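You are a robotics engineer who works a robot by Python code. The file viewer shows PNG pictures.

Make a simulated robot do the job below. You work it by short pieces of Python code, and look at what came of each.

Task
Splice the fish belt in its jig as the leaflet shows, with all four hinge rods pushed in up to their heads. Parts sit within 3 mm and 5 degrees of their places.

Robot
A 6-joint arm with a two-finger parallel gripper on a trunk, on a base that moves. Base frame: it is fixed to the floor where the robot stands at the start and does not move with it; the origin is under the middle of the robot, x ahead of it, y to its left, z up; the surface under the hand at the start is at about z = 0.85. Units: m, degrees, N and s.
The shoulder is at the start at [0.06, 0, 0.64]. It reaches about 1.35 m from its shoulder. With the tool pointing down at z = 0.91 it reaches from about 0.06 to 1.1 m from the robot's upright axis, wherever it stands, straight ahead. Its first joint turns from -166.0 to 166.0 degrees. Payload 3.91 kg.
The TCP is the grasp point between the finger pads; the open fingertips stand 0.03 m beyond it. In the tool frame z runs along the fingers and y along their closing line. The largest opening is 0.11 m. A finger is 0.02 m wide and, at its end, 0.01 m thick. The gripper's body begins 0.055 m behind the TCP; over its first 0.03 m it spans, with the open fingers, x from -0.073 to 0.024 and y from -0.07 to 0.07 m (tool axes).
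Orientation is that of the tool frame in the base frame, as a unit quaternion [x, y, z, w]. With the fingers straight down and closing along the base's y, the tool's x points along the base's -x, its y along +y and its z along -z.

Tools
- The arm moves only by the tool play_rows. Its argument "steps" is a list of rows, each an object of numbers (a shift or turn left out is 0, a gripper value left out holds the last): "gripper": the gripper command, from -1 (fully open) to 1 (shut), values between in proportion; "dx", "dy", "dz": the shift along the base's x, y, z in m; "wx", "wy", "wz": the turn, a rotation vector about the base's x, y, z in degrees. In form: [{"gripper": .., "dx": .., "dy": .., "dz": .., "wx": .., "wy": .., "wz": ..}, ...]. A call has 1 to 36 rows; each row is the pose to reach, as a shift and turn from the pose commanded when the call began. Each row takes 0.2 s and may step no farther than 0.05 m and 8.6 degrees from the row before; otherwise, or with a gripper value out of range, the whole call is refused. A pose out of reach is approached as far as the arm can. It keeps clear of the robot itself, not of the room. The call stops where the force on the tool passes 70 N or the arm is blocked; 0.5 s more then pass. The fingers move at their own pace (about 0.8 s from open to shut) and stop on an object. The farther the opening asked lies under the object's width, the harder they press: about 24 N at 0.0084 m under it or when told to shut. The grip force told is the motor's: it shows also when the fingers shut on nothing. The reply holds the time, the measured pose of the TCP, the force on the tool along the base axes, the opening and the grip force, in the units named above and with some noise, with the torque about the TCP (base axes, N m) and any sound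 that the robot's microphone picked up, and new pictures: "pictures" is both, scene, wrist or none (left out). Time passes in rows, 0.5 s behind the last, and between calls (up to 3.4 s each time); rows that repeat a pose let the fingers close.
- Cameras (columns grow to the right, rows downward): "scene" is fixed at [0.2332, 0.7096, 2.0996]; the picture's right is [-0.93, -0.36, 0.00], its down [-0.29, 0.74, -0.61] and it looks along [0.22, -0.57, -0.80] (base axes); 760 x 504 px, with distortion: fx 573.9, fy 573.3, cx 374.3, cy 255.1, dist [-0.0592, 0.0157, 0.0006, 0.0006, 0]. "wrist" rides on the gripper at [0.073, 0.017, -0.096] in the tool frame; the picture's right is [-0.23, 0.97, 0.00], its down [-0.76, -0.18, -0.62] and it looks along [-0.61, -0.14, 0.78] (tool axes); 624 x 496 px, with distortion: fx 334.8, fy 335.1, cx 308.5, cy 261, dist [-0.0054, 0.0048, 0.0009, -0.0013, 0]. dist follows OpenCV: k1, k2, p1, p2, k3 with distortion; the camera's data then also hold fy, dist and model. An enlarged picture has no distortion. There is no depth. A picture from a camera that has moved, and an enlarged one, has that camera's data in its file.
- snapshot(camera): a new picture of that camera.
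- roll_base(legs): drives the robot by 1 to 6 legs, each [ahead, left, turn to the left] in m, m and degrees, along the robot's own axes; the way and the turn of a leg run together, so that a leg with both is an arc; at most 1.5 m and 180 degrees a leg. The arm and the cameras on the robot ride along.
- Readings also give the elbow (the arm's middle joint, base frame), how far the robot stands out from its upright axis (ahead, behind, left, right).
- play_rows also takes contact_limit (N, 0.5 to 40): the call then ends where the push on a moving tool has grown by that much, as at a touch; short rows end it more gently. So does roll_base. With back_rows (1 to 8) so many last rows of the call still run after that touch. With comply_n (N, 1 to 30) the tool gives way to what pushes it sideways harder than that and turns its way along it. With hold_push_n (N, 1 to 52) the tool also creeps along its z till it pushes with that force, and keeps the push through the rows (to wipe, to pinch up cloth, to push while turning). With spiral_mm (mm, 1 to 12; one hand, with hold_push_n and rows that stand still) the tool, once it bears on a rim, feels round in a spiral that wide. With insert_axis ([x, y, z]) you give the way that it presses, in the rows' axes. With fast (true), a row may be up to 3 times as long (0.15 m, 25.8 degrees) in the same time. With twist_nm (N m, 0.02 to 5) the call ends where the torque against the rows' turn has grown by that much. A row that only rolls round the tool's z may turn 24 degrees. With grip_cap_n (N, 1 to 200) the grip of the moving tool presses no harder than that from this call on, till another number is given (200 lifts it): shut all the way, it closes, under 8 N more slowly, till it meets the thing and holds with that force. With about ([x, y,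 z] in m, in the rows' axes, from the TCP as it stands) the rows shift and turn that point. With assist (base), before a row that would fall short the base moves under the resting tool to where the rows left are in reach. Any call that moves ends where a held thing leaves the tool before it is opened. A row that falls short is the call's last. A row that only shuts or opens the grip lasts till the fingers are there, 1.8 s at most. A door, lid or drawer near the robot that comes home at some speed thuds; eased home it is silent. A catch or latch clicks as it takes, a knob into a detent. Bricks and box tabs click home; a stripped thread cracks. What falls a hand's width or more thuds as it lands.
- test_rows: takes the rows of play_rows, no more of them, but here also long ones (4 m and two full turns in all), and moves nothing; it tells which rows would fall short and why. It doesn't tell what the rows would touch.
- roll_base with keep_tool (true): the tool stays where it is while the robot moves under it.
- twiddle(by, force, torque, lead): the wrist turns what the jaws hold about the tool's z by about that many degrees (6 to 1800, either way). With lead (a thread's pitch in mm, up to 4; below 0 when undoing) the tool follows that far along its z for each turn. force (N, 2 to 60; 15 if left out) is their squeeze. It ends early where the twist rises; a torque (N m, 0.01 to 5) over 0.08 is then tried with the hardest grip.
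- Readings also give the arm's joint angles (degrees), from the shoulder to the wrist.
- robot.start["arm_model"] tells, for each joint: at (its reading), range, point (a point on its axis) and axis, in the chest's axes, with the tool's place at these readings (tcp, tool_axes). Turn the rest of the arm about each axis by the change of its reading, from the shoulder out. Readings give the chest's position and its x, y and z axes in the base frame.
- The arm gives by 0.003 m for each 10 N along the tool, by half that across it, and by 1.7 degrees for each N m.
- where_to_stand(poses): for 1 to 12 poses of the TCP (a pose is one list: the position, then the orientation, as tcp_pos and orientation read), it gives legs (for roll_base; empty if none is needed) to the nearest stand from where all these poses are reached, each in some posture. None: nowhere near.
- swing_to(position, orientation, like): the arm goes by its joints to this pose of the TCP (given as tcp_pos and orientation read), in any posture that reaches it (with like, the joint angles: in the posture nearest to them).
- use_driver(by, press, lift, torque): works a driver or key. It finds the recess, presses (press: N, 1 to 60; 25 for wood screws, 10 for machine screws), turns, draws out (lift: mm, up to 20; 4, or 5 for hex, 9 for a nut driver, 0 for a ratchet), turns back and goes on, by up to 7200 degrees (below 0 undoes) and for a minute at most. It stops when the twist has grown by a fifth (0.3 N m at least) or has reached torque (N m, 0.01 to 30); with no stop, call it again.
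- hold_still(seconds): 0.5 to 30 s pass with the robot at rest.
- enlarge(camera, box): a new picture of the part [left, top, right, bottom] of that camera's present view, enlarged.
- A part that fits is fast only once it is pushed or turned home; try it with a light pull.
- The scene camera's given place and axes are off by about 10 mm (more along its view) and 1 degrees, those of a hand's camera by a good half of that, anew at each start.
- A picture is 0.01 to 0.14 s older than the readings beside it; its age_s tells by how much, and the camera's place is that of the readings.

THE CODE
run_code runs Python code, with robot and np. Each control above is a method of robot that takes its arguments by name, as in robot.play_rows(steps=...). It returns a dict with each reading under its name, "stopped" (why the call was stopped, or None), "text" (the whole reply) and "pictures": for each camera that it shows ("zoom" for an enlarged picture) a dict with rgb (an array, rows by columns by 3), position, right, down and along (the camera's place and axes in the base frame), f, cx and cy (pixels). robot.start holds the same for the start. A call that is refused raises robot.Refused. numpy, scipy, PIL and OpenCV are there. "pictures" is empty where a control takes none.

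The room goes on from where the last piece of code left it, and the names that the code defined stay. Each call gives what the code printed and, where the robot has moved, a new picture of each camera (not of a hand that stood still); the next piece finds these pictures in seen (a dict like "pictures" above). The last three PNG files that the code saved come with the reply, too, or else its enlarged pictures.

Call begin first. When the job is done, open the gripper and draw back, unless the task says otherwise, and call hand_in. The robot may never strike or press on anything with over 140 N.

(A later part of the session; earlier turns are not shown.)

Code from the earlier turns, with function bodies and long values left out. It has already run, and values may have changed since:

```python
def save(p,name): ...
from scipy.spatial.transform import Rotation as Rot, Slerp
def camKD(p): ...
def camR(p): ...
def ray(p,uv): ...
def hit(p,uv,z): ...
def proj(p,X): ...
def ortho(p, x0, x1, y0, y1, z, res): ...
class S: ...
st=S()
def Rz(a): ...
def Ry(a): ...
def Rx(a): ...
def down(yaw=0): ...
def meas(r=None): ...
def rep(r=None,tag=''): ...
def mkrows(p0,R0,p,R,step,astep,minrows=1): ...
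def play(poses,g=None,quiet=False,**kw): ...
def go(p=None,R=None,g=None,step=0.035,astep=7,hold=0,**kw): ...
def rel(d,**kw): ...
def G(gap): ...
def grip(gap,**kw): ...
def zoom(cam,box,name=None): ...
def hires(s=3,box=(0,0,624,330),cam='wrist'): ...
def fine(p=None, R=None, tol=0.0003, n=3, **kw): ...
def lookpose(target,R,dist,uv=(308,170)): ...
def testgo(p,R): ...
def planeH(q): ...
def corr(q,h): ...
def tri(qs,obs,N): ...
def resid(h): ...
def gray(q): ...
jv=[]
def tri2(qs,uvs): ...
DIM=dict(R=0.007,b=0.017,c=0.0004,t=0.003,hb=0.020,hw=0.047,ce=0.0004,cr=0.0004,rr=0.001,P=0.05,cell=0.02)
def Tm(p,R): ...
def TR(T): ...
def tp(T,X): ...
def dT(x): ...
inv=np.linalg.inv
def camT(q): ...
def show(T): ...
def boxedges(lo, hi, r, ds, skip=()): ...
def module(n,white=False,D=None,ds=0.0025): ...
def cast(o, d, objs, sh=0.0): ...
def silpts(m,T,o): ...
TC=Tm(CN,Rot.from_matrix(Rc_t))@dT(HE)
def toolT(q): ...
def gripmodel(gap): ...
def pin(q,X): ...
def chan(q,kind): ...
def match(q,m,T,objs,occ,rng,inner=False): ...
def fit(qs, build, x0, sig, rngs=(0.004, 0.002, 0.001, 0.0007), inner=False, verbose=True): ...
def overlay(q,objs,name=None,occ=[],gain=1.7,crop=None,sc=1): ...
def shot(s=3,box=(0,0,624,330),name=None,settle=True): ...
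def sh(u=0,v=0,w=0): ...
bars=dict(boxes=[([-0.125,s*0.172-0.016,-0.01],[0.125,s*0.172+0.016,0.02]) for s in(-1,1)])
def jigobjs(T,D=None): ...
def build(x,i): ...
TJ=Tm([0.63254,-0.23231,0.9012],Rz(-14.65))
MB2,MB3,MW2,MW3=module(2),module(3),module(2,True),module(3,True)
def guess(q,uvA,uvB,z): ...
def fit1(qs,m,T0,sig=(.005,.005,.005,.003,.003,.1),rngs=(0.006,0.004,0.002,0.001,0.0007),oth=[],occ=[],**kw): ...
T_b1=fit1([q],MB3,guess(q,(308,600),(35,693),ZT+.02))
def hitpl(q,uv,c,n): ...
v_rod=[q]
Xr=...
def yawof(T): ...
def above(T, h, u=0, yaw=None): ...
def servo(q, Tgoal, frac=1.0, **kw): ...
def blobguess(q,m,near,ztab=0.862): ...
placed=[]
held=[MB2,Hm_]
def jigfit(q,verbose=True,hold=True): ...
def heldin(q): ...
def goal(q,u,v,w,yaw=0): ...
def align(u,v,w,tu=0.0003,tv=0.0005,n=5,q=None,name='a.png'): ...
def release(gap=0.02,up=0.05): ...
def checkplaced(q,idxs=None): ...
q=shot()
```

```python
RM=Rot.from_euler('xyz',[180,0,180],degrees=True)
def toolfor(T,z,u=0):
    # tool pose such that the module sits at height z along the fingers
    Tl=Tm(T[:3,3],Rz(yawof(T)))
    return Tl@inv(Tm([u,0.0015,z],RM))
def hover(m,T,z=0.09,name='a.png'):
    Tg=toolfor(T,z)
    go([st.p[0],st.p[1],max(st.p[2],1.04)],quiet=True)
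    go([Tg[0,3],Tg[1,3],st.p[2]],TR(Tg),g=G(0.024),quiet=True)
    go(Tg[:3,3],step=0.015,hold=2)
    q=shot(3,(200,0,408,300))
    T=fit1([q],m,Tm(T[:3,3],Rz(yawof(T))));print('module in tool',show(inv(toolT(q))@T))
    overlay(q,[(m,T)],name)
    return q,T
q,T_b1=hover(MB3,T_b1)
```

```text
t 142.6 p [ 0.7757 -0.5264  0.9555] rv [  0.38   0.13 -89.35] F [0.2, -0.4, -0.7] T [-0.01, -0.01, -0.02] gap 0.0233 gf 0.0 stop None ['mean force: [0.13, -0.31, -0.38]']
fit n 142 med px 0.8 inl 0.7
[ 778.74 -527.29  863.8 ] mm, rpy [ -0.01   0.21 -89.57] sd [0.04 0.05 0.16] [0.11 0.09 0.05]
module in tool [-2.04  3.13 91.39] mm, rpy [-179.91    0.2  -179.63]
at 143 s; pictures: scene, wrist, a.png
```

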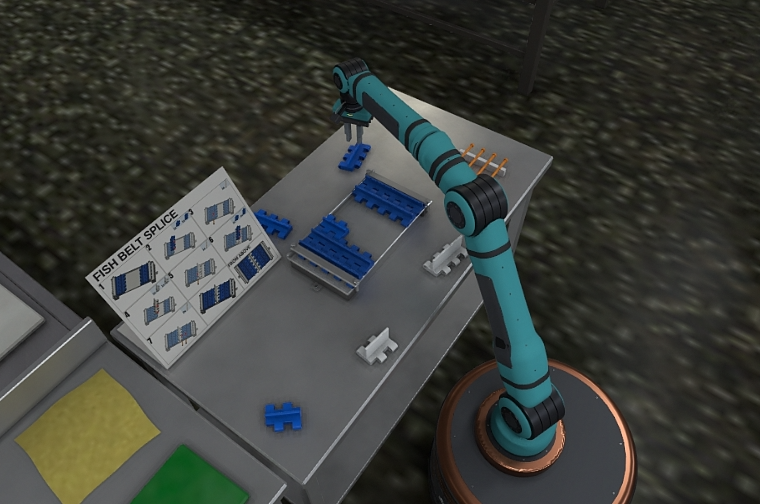

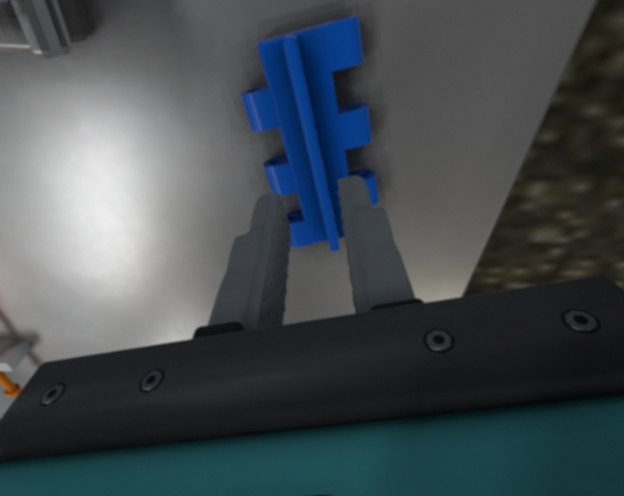

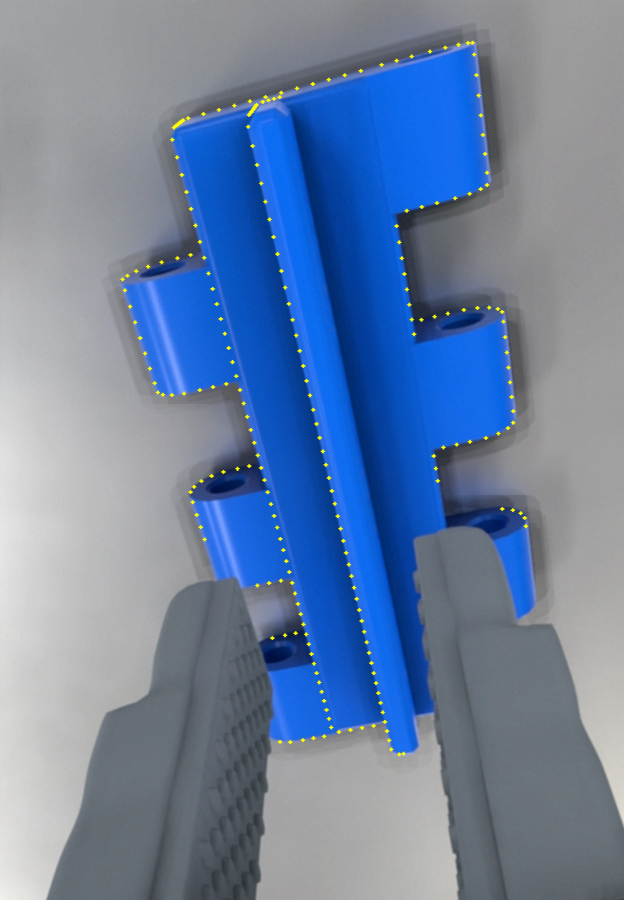

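```python
def pick(q,m,T,zg=0.0335,zpre=0.052,name='a.png'):
    r=servo(q,toolfor(T,zpre),step=0.005,contact_limit=4,quiet=True)
    assert not r['stopped']
    q=shot(3,(200,0,408,300))
    T2=fit1([q],m,Tm(T[:3,3],Rz(yawof(T))),rngs=(0.003,0.002,0.001,0.0007));print('module in tool',show(inv(toolT(q))@T2))
    assert np.linalg.norm(T2[:3,3]-T[:3,3])<0.004
    r=servo(q,toolfor(T2,zg),step=0.003,contact_limit=4,quiet=True)
    if r['stopped']: rel([0,0,0.0015],hold=1,quiet=True)
    play([(st.p,st.R)]*2,g=1)
    assert st.r['finger_gap']>0.003
    rel([0,0,0.02],step=0.005,quiet=True);rel([0,0,0.05],step=0.015,hold=2)
    return inhand(m,zg,name)
def inhand(m,zg,name='a.png'):
    q=shot(4,(210,0,410,320))
    T0=toolT(q)@Tm([0,0.0015,zg],RM)
    Th=fit1([q],m,T0,sig=(.003,.002,.003,.006,.02,.006),rngs=(0.003,0.002,0.001,0.0005));print('module in tool',show(inv(toolT(q))@Th))
    held[:]=[m,inv(camT(q))@Th]
    overlay(q,[(m,Th)],name)
    return q
q=pick(q,MB3,T_b1)
```

```text
fit n 114 med px 0.93 inl 0.64
[ 778.15 -529.11  863.6 ] mm, rpy [  0.02   0.03 -89.6 ] sd [0.03 0.04 0.2 ] [0.11 0.1  0.05]
module in tool [-0.55  1.05 50.8 ] mm, rpy [-179.95   -0.1   179.89]
 t 148.8 p [ 0.7774 -0.529   0.8983] rv [  0.    -0.13 -89.6 ] F [-0.3, -0.7, -0.4] T [-0.04, 0.0, -0.02] gap 0.005 gf 24.0 stop None ['mean force: [-0.1, -0.08, -0.08]']
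 t 151.4 p [ 0.7777 -0.5294  0.9683] rv [  0.    -0.13 -89.6 ] F [-0.1, -0.2, -0.2] T [0.0, 0.01, 0.03] gap 0.005 gf 23.6 stop None ['mean force: [-0.1, -0.09, -0.04]']
fit n 96 med px 0.78 inl 0.62
[ 779.81 -528.12  933.54] mm, rpy [  0.02   0.04 -89.61] sd [0.03 0.04 0.21] [0.18 0.19 0.05]
module in tool [-0.04  1.5  34.33] mm, rpy [-179.92   -0.01  179.81]
at 152 s; pictures: scene, wrist, a.png
```

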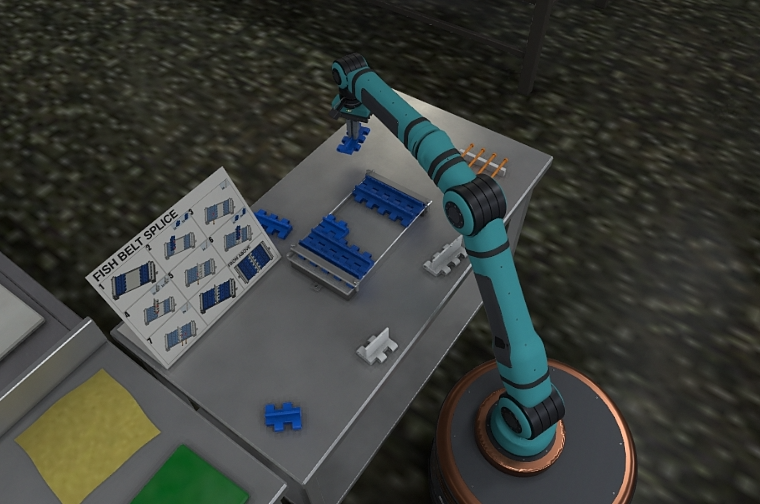

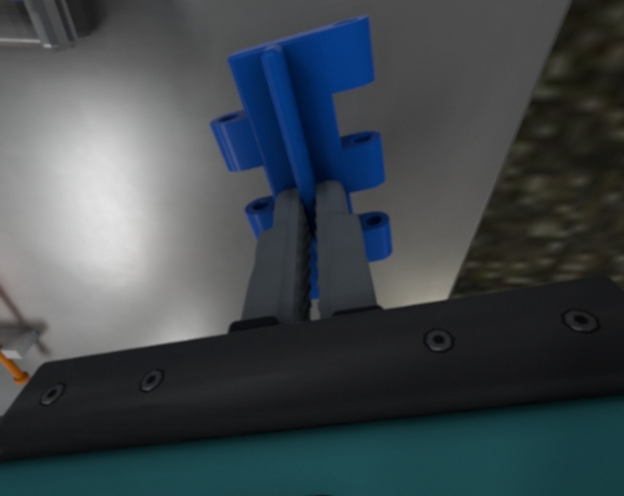

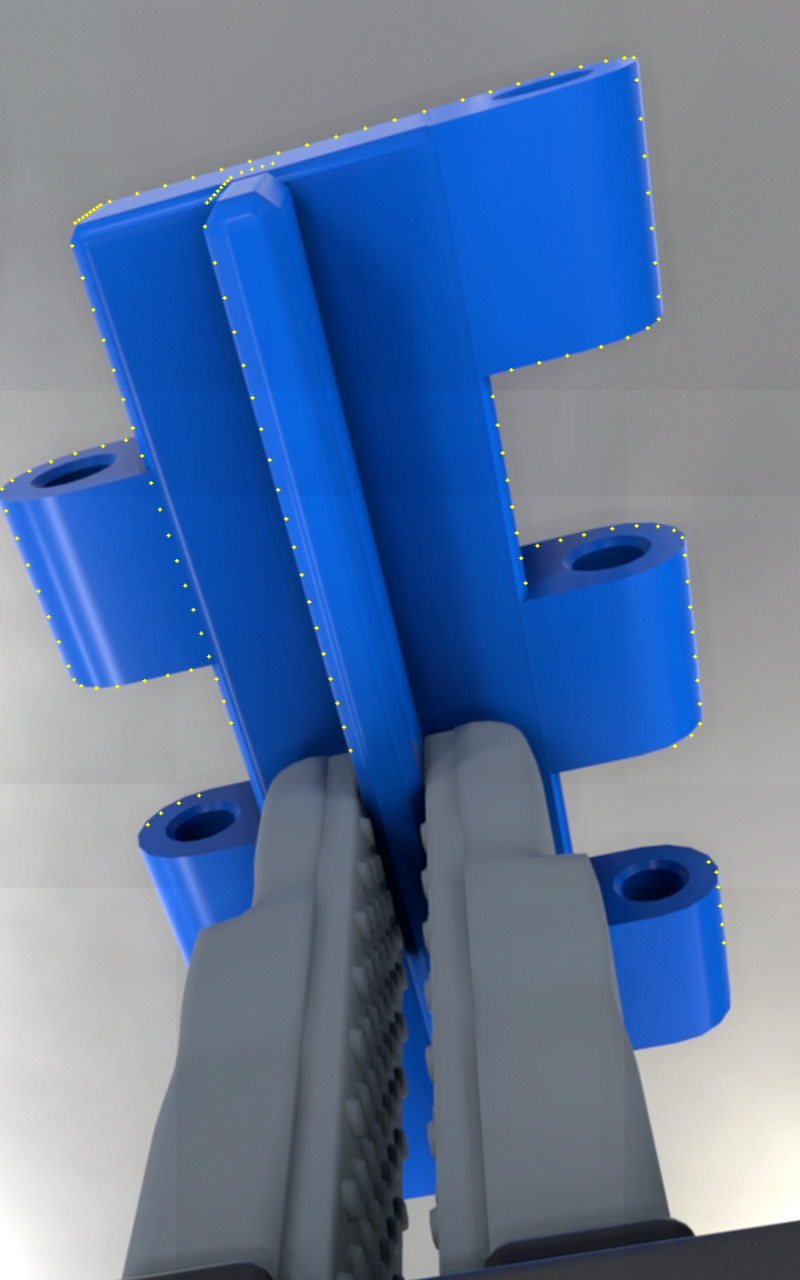

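```python
keys=['R','b','c','ce','rr'];Th=camT(q)@held[1]
def b_(x,i):
    D=dict(DIM);D.update({k:DIM[k]+x[6+j] for j,k in enumerate(keys)})
    return [(module(3,D=D),Th@dT(x[:6]))],[],[]
x=fit([q],b_,np.zeros(11),[.002,.002,.002,.005,.01,.005]+[0.0005]*4+[1e-6],(0.001,0.0006,0.0005))
print({k:round((DIM[k]+x[6+j])*1000,2) for j,k in enumerate(keys)},fit.sd[6:]*1000,show(inv(toolT(q))@Th@dT(x[:6])))
q_in=q
def carry(u,v,w=0.06):
    Tg=TJ@sh(u,v,w)@inv(held[1])@inv(TC)
    z=max(Tg[2,3]+0.03,1.04)
    go([st.p[0],st.p[1],max(z,st.p[2])],quiet=True,step=0.025)
    go([Tg[0,3],Tg[1,3],z],TR(Tg),quiet=True,step=0.03,astep=6)
    go(Tg[:3,3],TR(Tg),step=0.015,hold=2)
    q=shot();jigfit(q);heldin(q);overlay(q,q['objs'],'a.png');return q
q=carry(-0.04,0.05)
```

```text
fit n 97 med px 0.15 inl 0.97
{'R': np.float64(7.88), 'b': np.float64(16.34), 'c': np.float64(0.44), 'ce': np.float64(0.44), 'rr': np.float64(1.0)} [0.0412 0.0311 0.0283 0.0427 0.0007] [-0.08  1.43 35.22] mm, rpy [179.87  -0.49 179.81]
 t 157.5 p [ 0.6063 -0.176   0.996 ] rv [  0.34   0.23 -15.17] F [0.5, -0.1, -0.5] T [-0.02, 0.03, 0.04] gap 0.005 gf 24.3 stop None ['mean force: [0.19, -0.39, -2.06]']
fit n 141 med px 0.55 inl 0.79
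jig [ 633.35 -230.52  904.96] mm, rpy [ -0.19  -0.05 -14.63] sd [0.04 0.07 0.16] [0.08 0.07 0.02]
held in jig [-40.15  47.82  57.1 ] mm, rpy [ 0.31  0.45 -0.22]
at 158 s; pictures: scene, wrist, a.png
```

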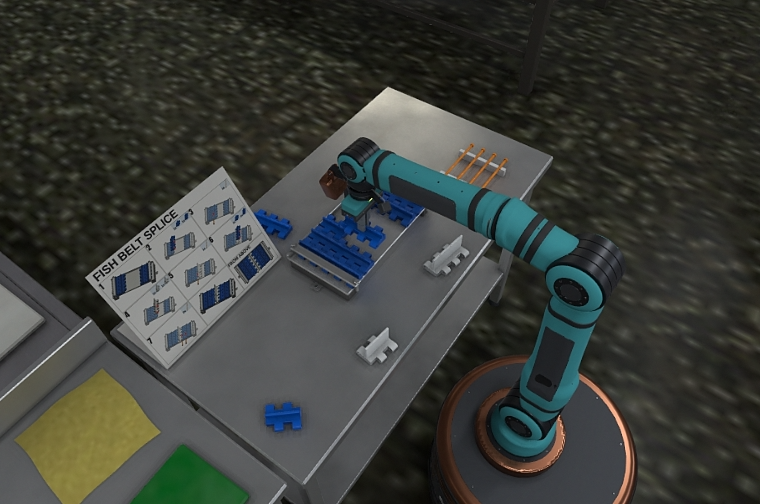

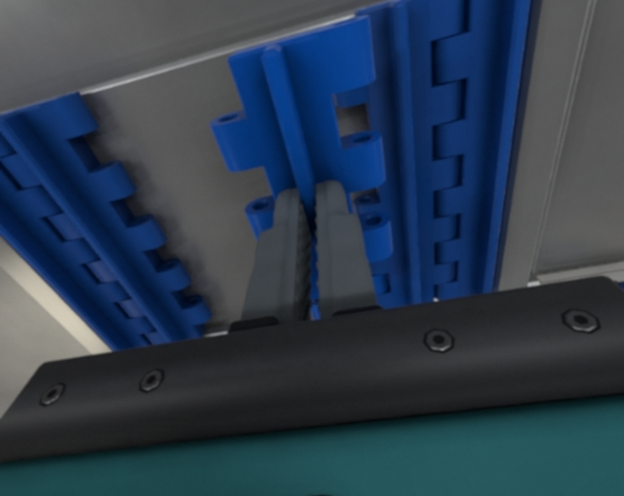

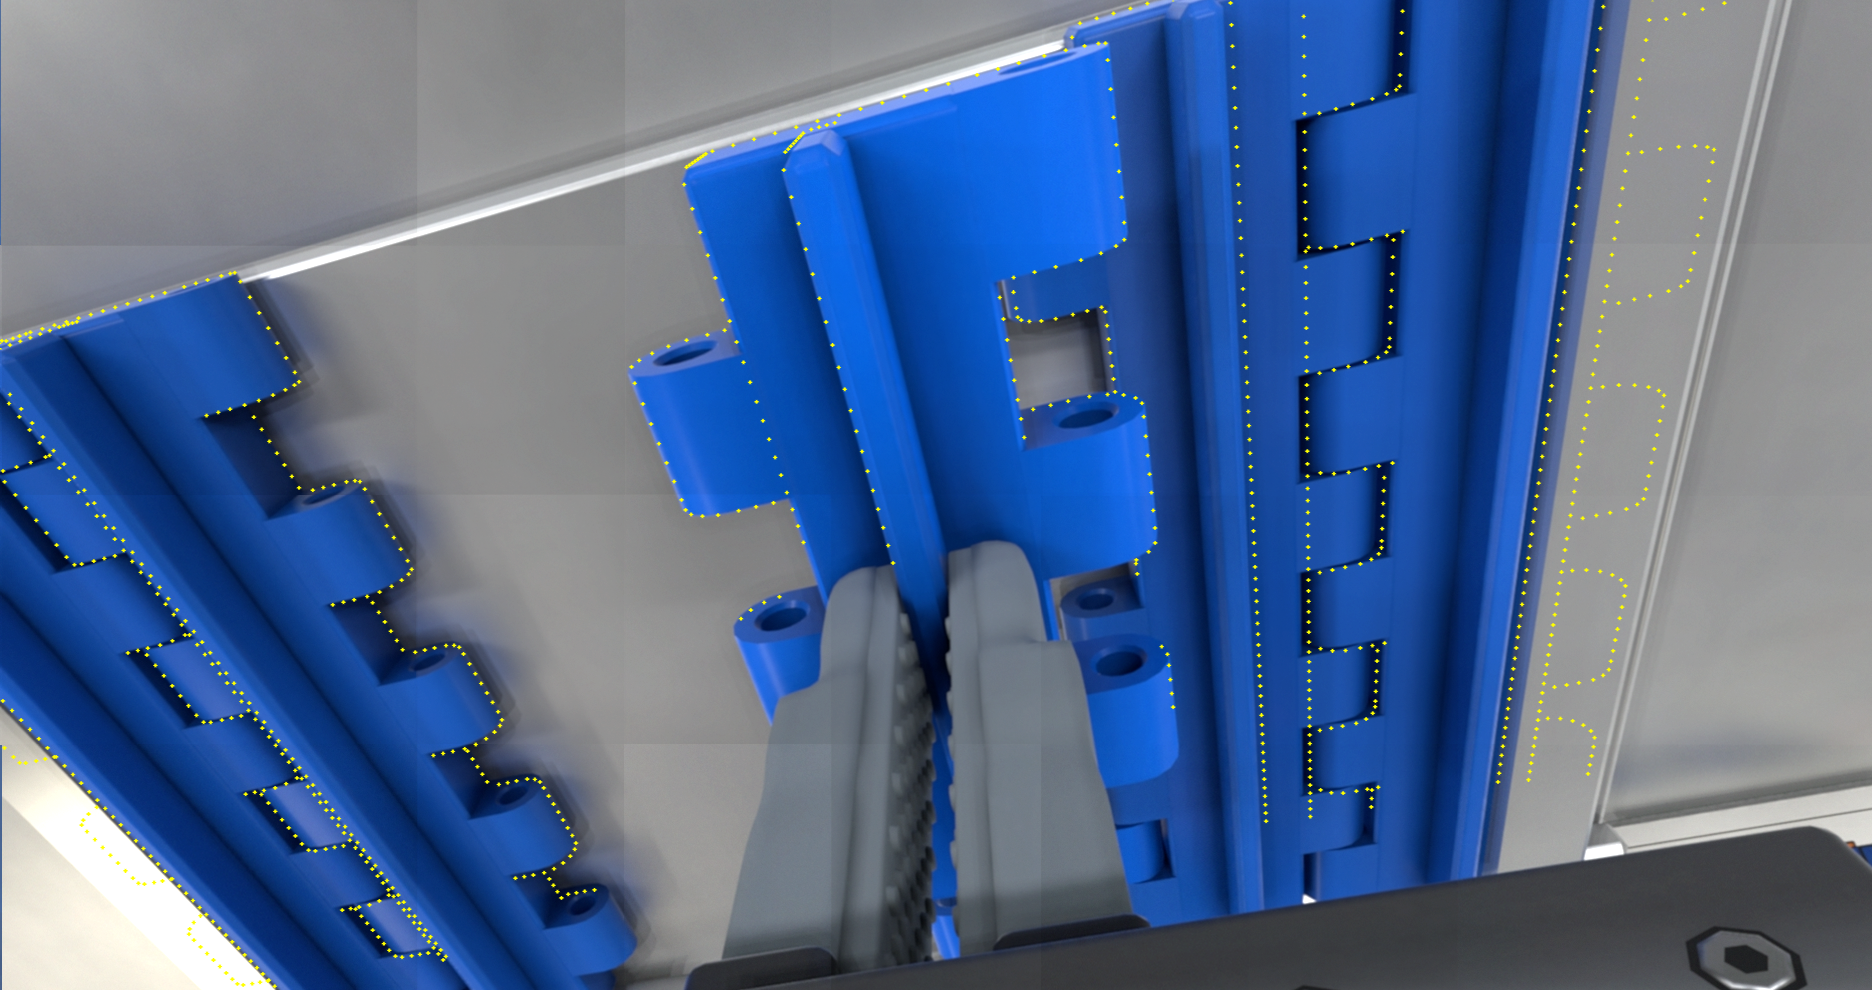

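```python
DIM.update(R=0.0079,b=0.01635,c=0.00045,ce=0.00045)
keys=['t','hb','cr','R','b']
def build(x,i):
    D=dict(DIM);D.update({k:DIM[k]+x[18+j] for j,k in enumerate(keys)})
    T=TJ@dT(x[6*i:6*i+6]);return jigobjs(T,D),[],[(bars,T)]
x=fit(jv,build,np.zeros(18+len(keys)),([0.003]*3+[0.01]*3)*3+[0.001]*5)
for i in range(3): print(show(TJ@dT(x[6*i:6*i+6])))
print({k:round((DIM[k]+x[18+j])*1000,2) for j,k in enumerate(keys)})
for j,k in enumerate(keys[:3]): DIM[k]+=x[18+j]
MB2,MB3,MW2,MW3=module(2),module(3),module(2,True),module(3,True)
placed[:]=[(MB2,sh(0.06,0.0497,0))]
Th=fit1([q_in],MB3,camT(q_in)@held[1],sig=(.003,.002,.003,.006,.02,.006),rngs=(0.002,0.001,0.0005));held[:]=[MB3,inv(camT(q_in))@Th];print(show(inv(toolT(q_in))@Th))
jigfit(q);heldin(q);overlay(q,q['objs'],'a.png')
```

```text
fit n 1011 med px 0.25 inl 0.97
[ 631.28 -231.84  901.32] mm, rpy [ -0.43   0.57 -14.73]
[ 632.38 -232.03  901.7 ] mm, rpy [ -0.28   0.36 -14.61]
[ 632.63 -232.37  902.36] mm, rpy [  0.23   0.48 -14.69]
{'t': np.float64(2.64), 'hb': np.float64(21.34), 'cr': np.float64(0.83), 'R': np.float64(7.74), 'b': np.float64(16.22)}
fit n 96 med px 0.18 inl 0.99
[ 779.74 -528.16  932.56] mm, rpy [ -0.23   0.63 -89.6 ] sd [0.02 0.02 0.09] [0.12 0.12 0.03]
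[-0.08  1.43 35.31] mm, rpy [179.84  -0.59 179.81]
fit n 133 med px 0.27 inl 0.99
jig [ 633.05 -231.75  903.62] mm, rpy [  0.     0.16 -14.63] sd [0.04 0.09 0.19] [0.07 0.07 0.02]
held in jig [-40.34  49.21  57.14] mm, rpy [-0.12  0.82 -0.22]
at 158 s; pictures: a.png
```

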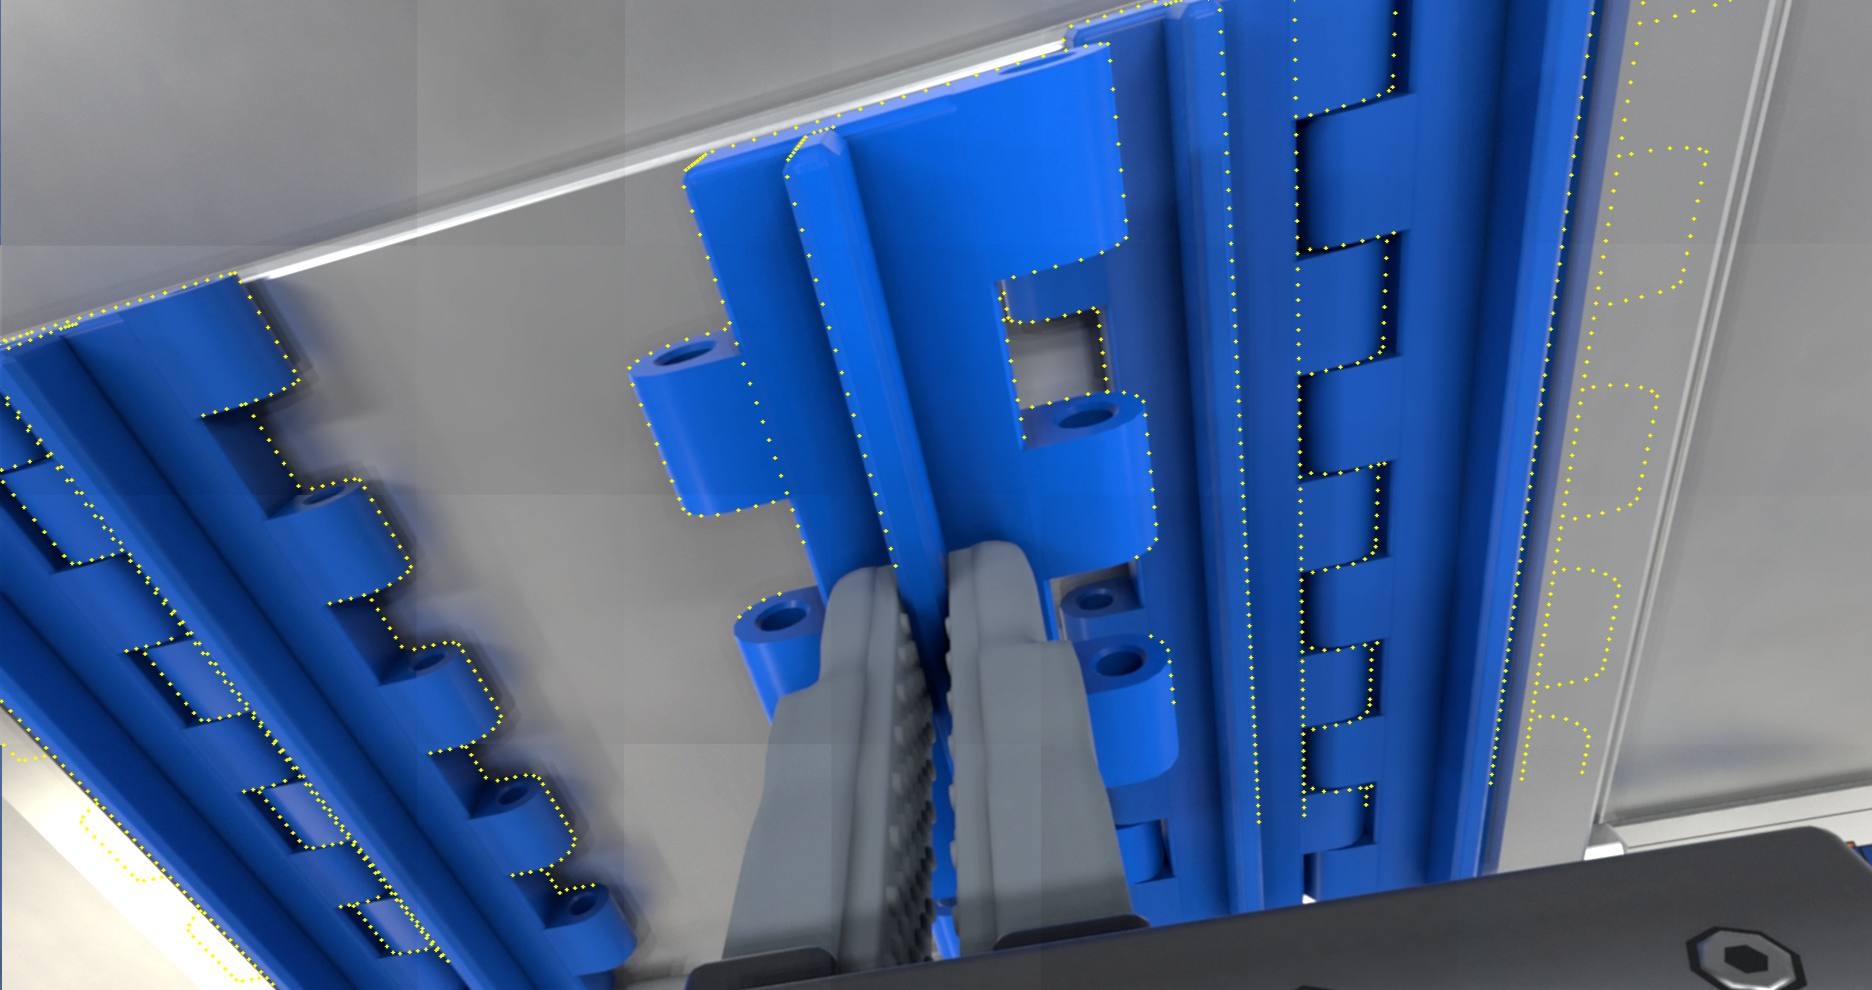

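```python
TJ0=TJ.copy()
TJ=Tm([0.6327,-0.2320,0.9022],Rz(-14.65)*Ry(0.4)*Rx(-0.15))
jigfit(q);heldin(q)
q=align(-0.0401,0.0498,0.020,q=q)
```

```text
fit n 135 med px 0.24 inl 0.97
jig [ 633.08 -231.7   903.34] mm, rpy [ -0.14   0.36 -14.64] sd [0.04 0.08 0.18] [0.07 0.07 0.02]
held in jig [-40.58  49.    57.41] mm, rpy [ 0.02  0.62 -0.21]
held in jig [-40.58  49.    57.41] mm, rpy [ 0.02  0.62 -0.21]
held in jig [-40.16  49.97  21.05] mm, rpy [0.09 0.14 0.22]
at 161 s; pictures: scene, wrist, a.png
```

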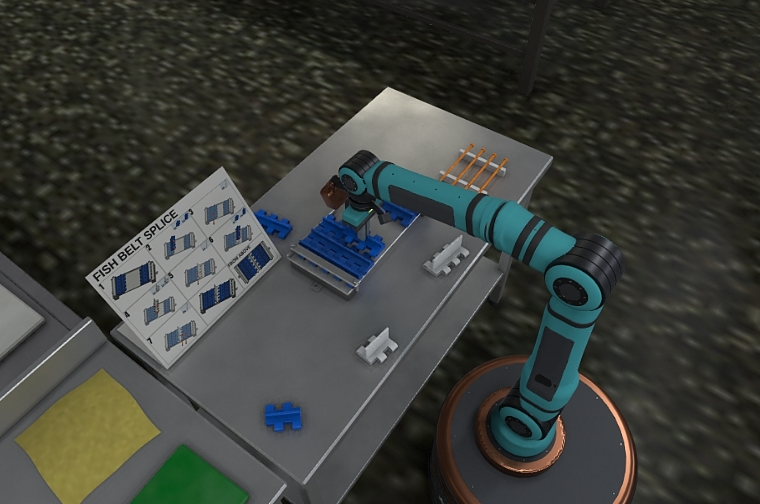

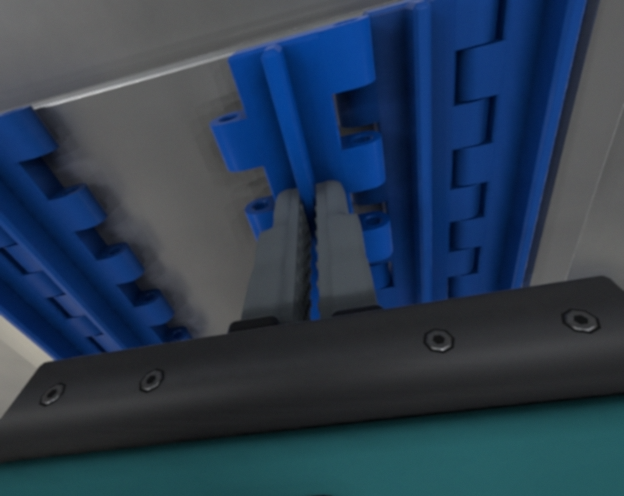

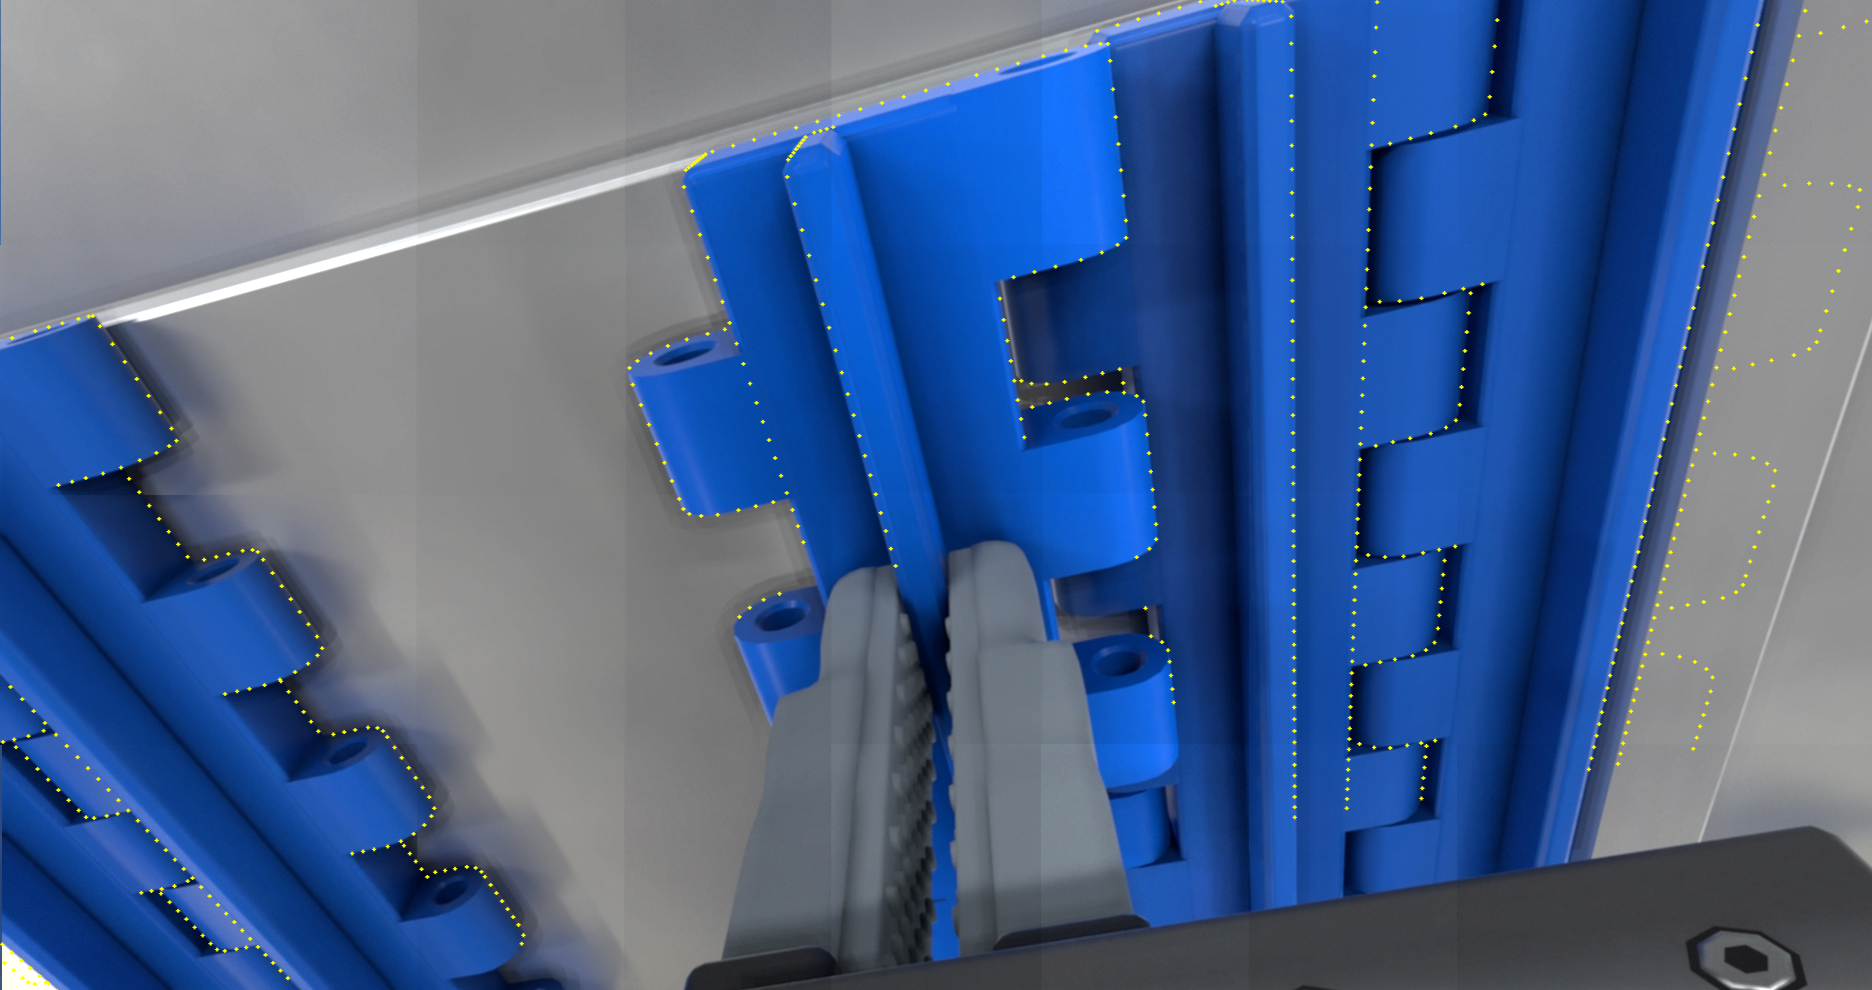

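```python
r=rel([0,0,-0.025],step=0.0015,contact_limit=4)
q=shot();jigfit(q);heldin(q);rep();overlay(q,q['objs'],'a.png')
```

```text
t 164.9 p [ 0.607  -0.1751  0.9392] rv [  0.23  -0.34 -14.82] F [1.4, -0.3, -1.9] T [-0.03, -0.06, -0.05] gap 0.005 gf 23.5 stop stopped in row 17: the force on the tool changed by as much as was asked; the commanded pose now lies on the row's line, as far along as the tool got []
fit n 62 med px 0.3 inl 1.0
jig [ 633.64 -232.75  902.09] mm, rpy [ -0.16   0.37 -14.61] sd [0.08 0.22 0.29] [0.11 0.09 0.04]
held in jig [-40.72  49.69  -0.21] mm, rpy [0.07 0.04 0.08]
 t 165.5 p [ 0.6069 -0.1752  0.9393] rv [  0.23  -0.34 -14.82] F [1.5, -0.8, -0.7] T [-0.04, -0.05, -0.06] gap 0.005 gf 23.6 stop None ['mean force: [1.3, -0.43, -1.29]']
at 165 s; pictures: scene, wrist, a.png
```

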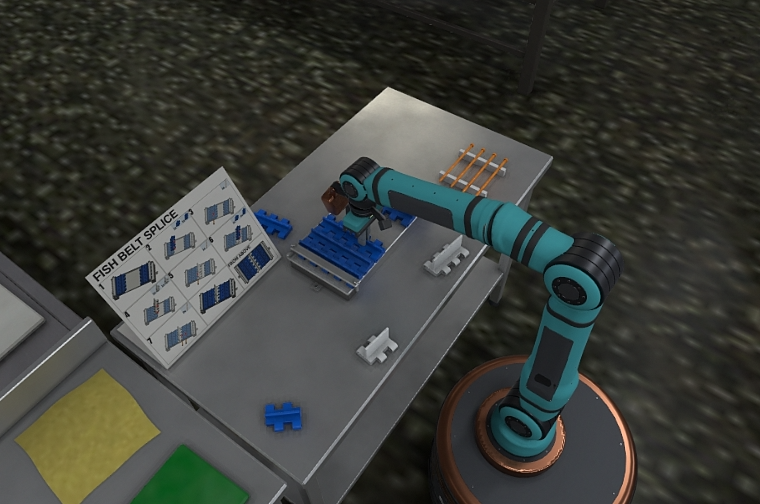

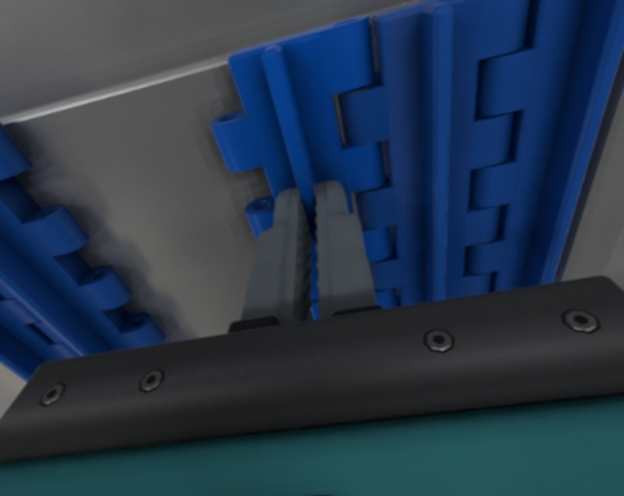

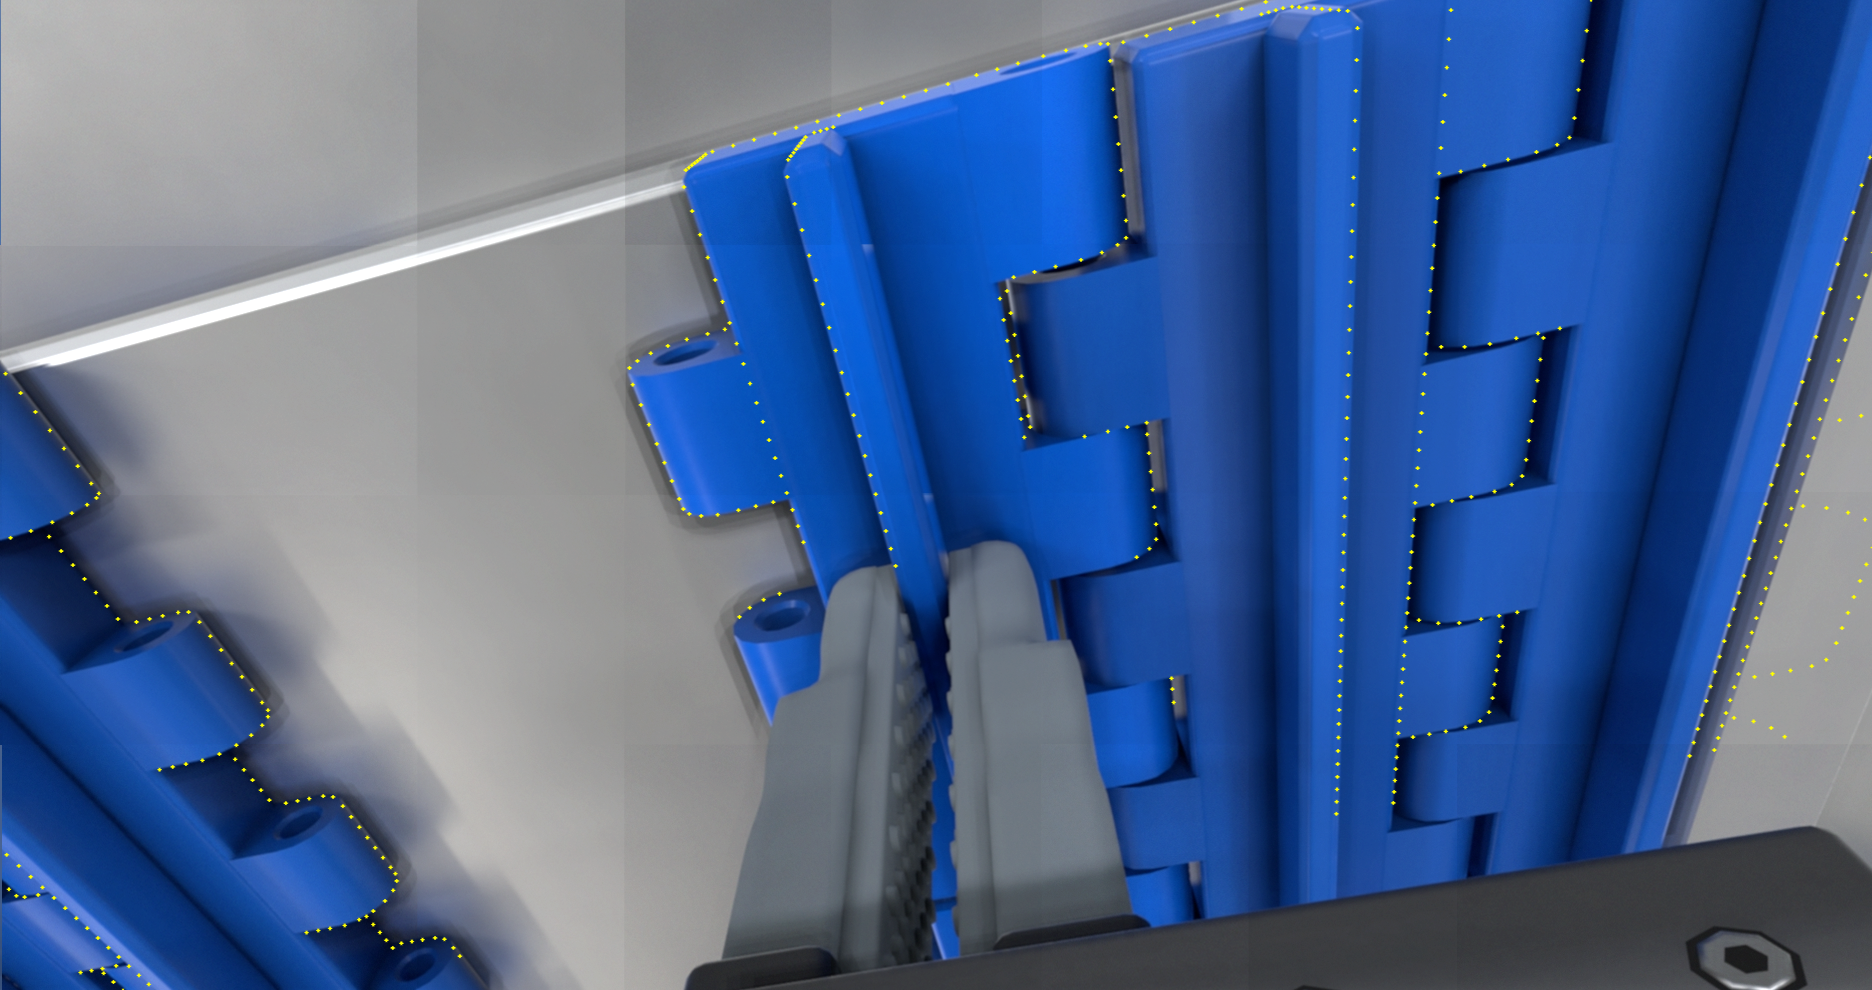

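```python
release(up=0.06)
placed.append((MB3,sh(-0.04,0.05,0)))
go(tp(TJ,[-0.04,0.02,0.15]),down(-14.65),g=G(0.11),hold=3)
q=shot();checkplaced(q);overlay(q,q['objs'],'a.png')
```

```text
t 169.5 p [ 0.6061 -0.1765  0.997 ] rv [  0.23  -0.34 -14.82] F [-0.2, 0.5, -0.5] T [-0.01, 0.01, -0.02] gap 0.0206 gf 0.1 stop None []
 t 170.5 p [ 0.5994 -0.2036  1.0501] rv [  0.    -0.23 -14.25] F [-0.2, 0.3, -0.8] T [0.0, 0.0, -0.02] gap 0.1099 gf 0.0 stop None ['mean force: [-0.39, -0.2, 0.76]']
fit n 407 med px 0.25 inl 0.99
0 [60.67 49.74 -0.48] mm, rpy [ 0.  0. -0.]
1 [-40.77  49.73   0.06] mm, rpy [ 0.    0.   -0.01]
at 171 s; pictures: scene, wrist, a.png
```

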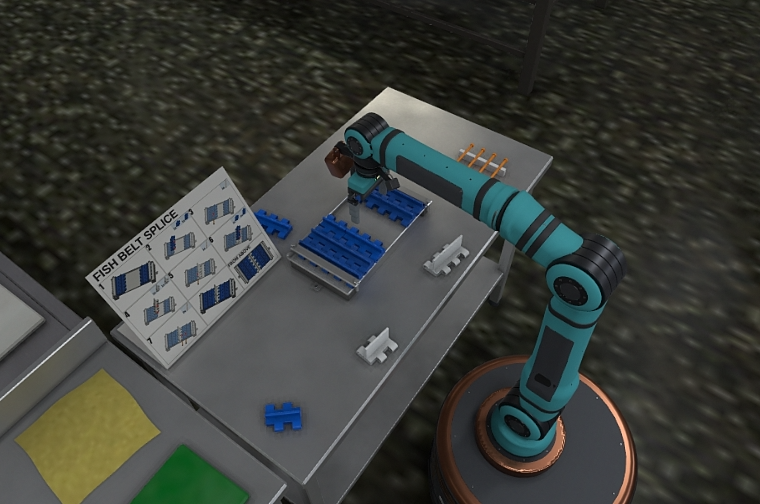

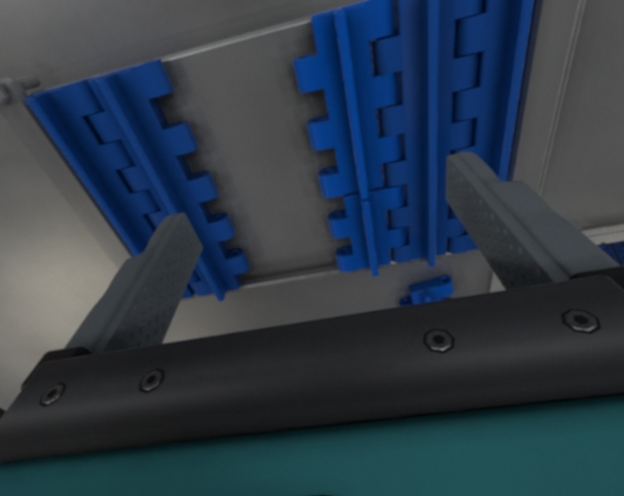

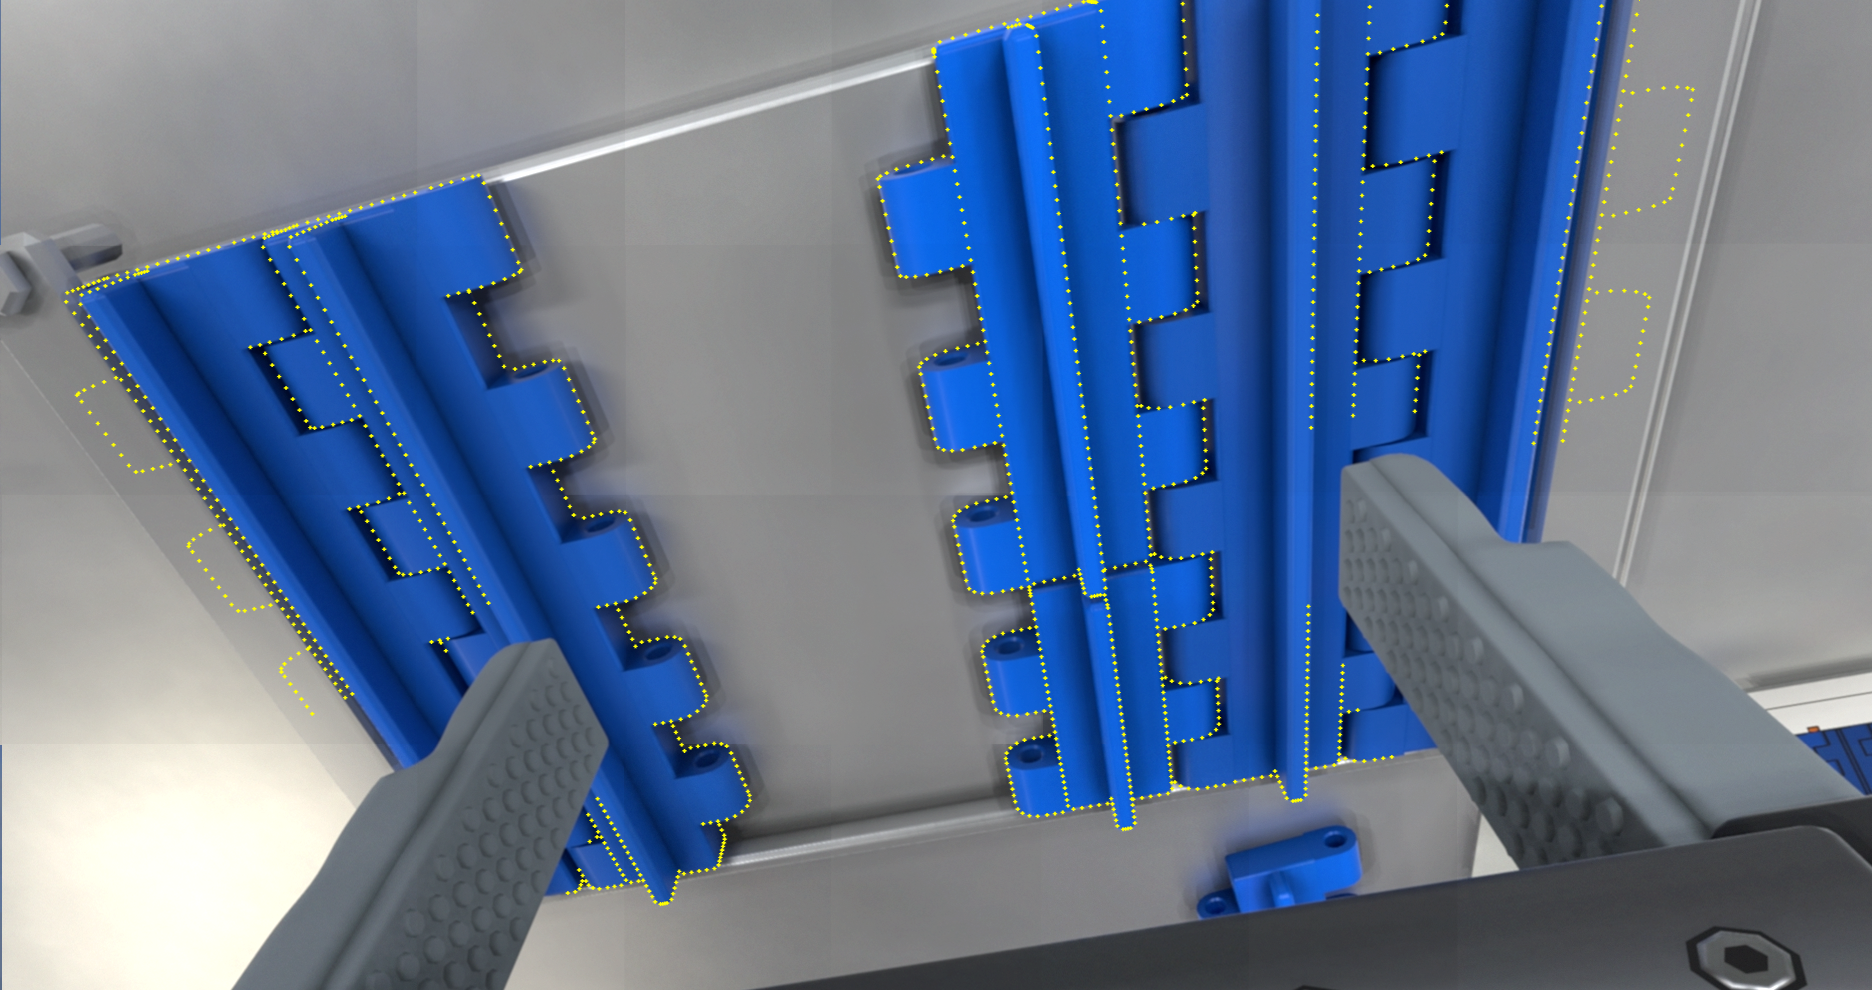

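```python
placed[:]=[(MB2,sh(0.0603,0.0497,0)),(MB3,sh(-0.0406,0.0497,0))]
RDIM=dict(r=0.003,rh=0.0055,th=0.005,L=0.198,lc=0.010,rt=0.0015)
def rod(D=None):
    D=D or RDIM;ed=[]
    def sil(x,r):
        for a in(-1,1):
            for b in(-1,1): ed.append([x,0,0,1,0,0,0,a,0,0,0,b,r])
    for x in np.linspace(0.003,D['L']-D['lc']-0.001,60): sil(x,D['r'])
    for f in (0.2,0.4,0.6,0.8): sil(D['L']-D['lc']*(1-f),D['r']+(D['rt']-D['r'])*f)
    for f in (0.25,0.5,0.75): sil(-D['th']*f,D['rh'])
    for x,sx,r,n in((-D['th'],-1,D['rh'],32),(0,1,D['rh'],32),(D['L'],1,D['rt'],16)):
        for a in np.arange(n)*2*np.pi/n:
            ed.append([x,r*np.cos(a),r*np.sin(a),0,-np.sin(a),np.cos(a),sx,0,0,0,np.cos(a),np.sin(a),0])
    return dict(ed=np.array(ed,float),boxes=[],cyl=[(-D['th'],0,0,0,D['rh']),(0,D['L']-D['lc'],0,0,D['r']),(0,D['L'],0,0,D['rt'])],white=True,kind='orange')
Tr0=[Tm(Xr[i]+Rz(75.3).apply([0.003,0,0]),Rz(75.3)) for i in range(4)]
rk=list(RDIM)
def b_(x,i):
    D={k:RDIM[k]+x[20+j] for j,k in enumerate(rk)};m=rod(D)
    return [(m,Tr0[k]@dT(np.r_[x[5*k:5*k+3],0,x[5*k+3:5*k+5]])) for k in range(4)],[],[]
x=fit(v_rod,b_,np.zeros(26),[.003,.003,.003,.01,.01]*4+[0.001,0.001,0.001,0.003,0.003,0.001],(0.003,0.002,0.001,0.0006))
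Trod=[T for m,T in b_(x,0)[0]]
for T in Trod: print(show(T))
print({k:round((RDIM[k]+x[20+j])*1000,2) for j,k in enumerate(rk)})
overlay(v_rod[0],b_(x,0)[0],'a.png',crop=(500,0,1420,720),gain=1.2)
xr=x.copy()
```

```text
fit n 1266 med px 0.15 inl 1.0
[ 323.52 -658.2   876.86] mm, rpy [-0.   -0.06 75.4 ]
[ 362.39 -668.13  877.06] mm, rpy [ 0.    0.29 75.36]
[ 401.16 -678.23  876.85] mm, rpy [-0.    0.52 75.25]
[ 439.96 -688.54  876.43] mm, rpy [-0.    0.77 75.07]
{'r': np.float64(3.4), 'rh': np.float64(5.74), 'th': np.float64(5.19), 'L': np.float64(197.51), 'lc': np.float64(10.0), 'rt': np.float64(1.61)}
at 171 s; pictures: a.png
```

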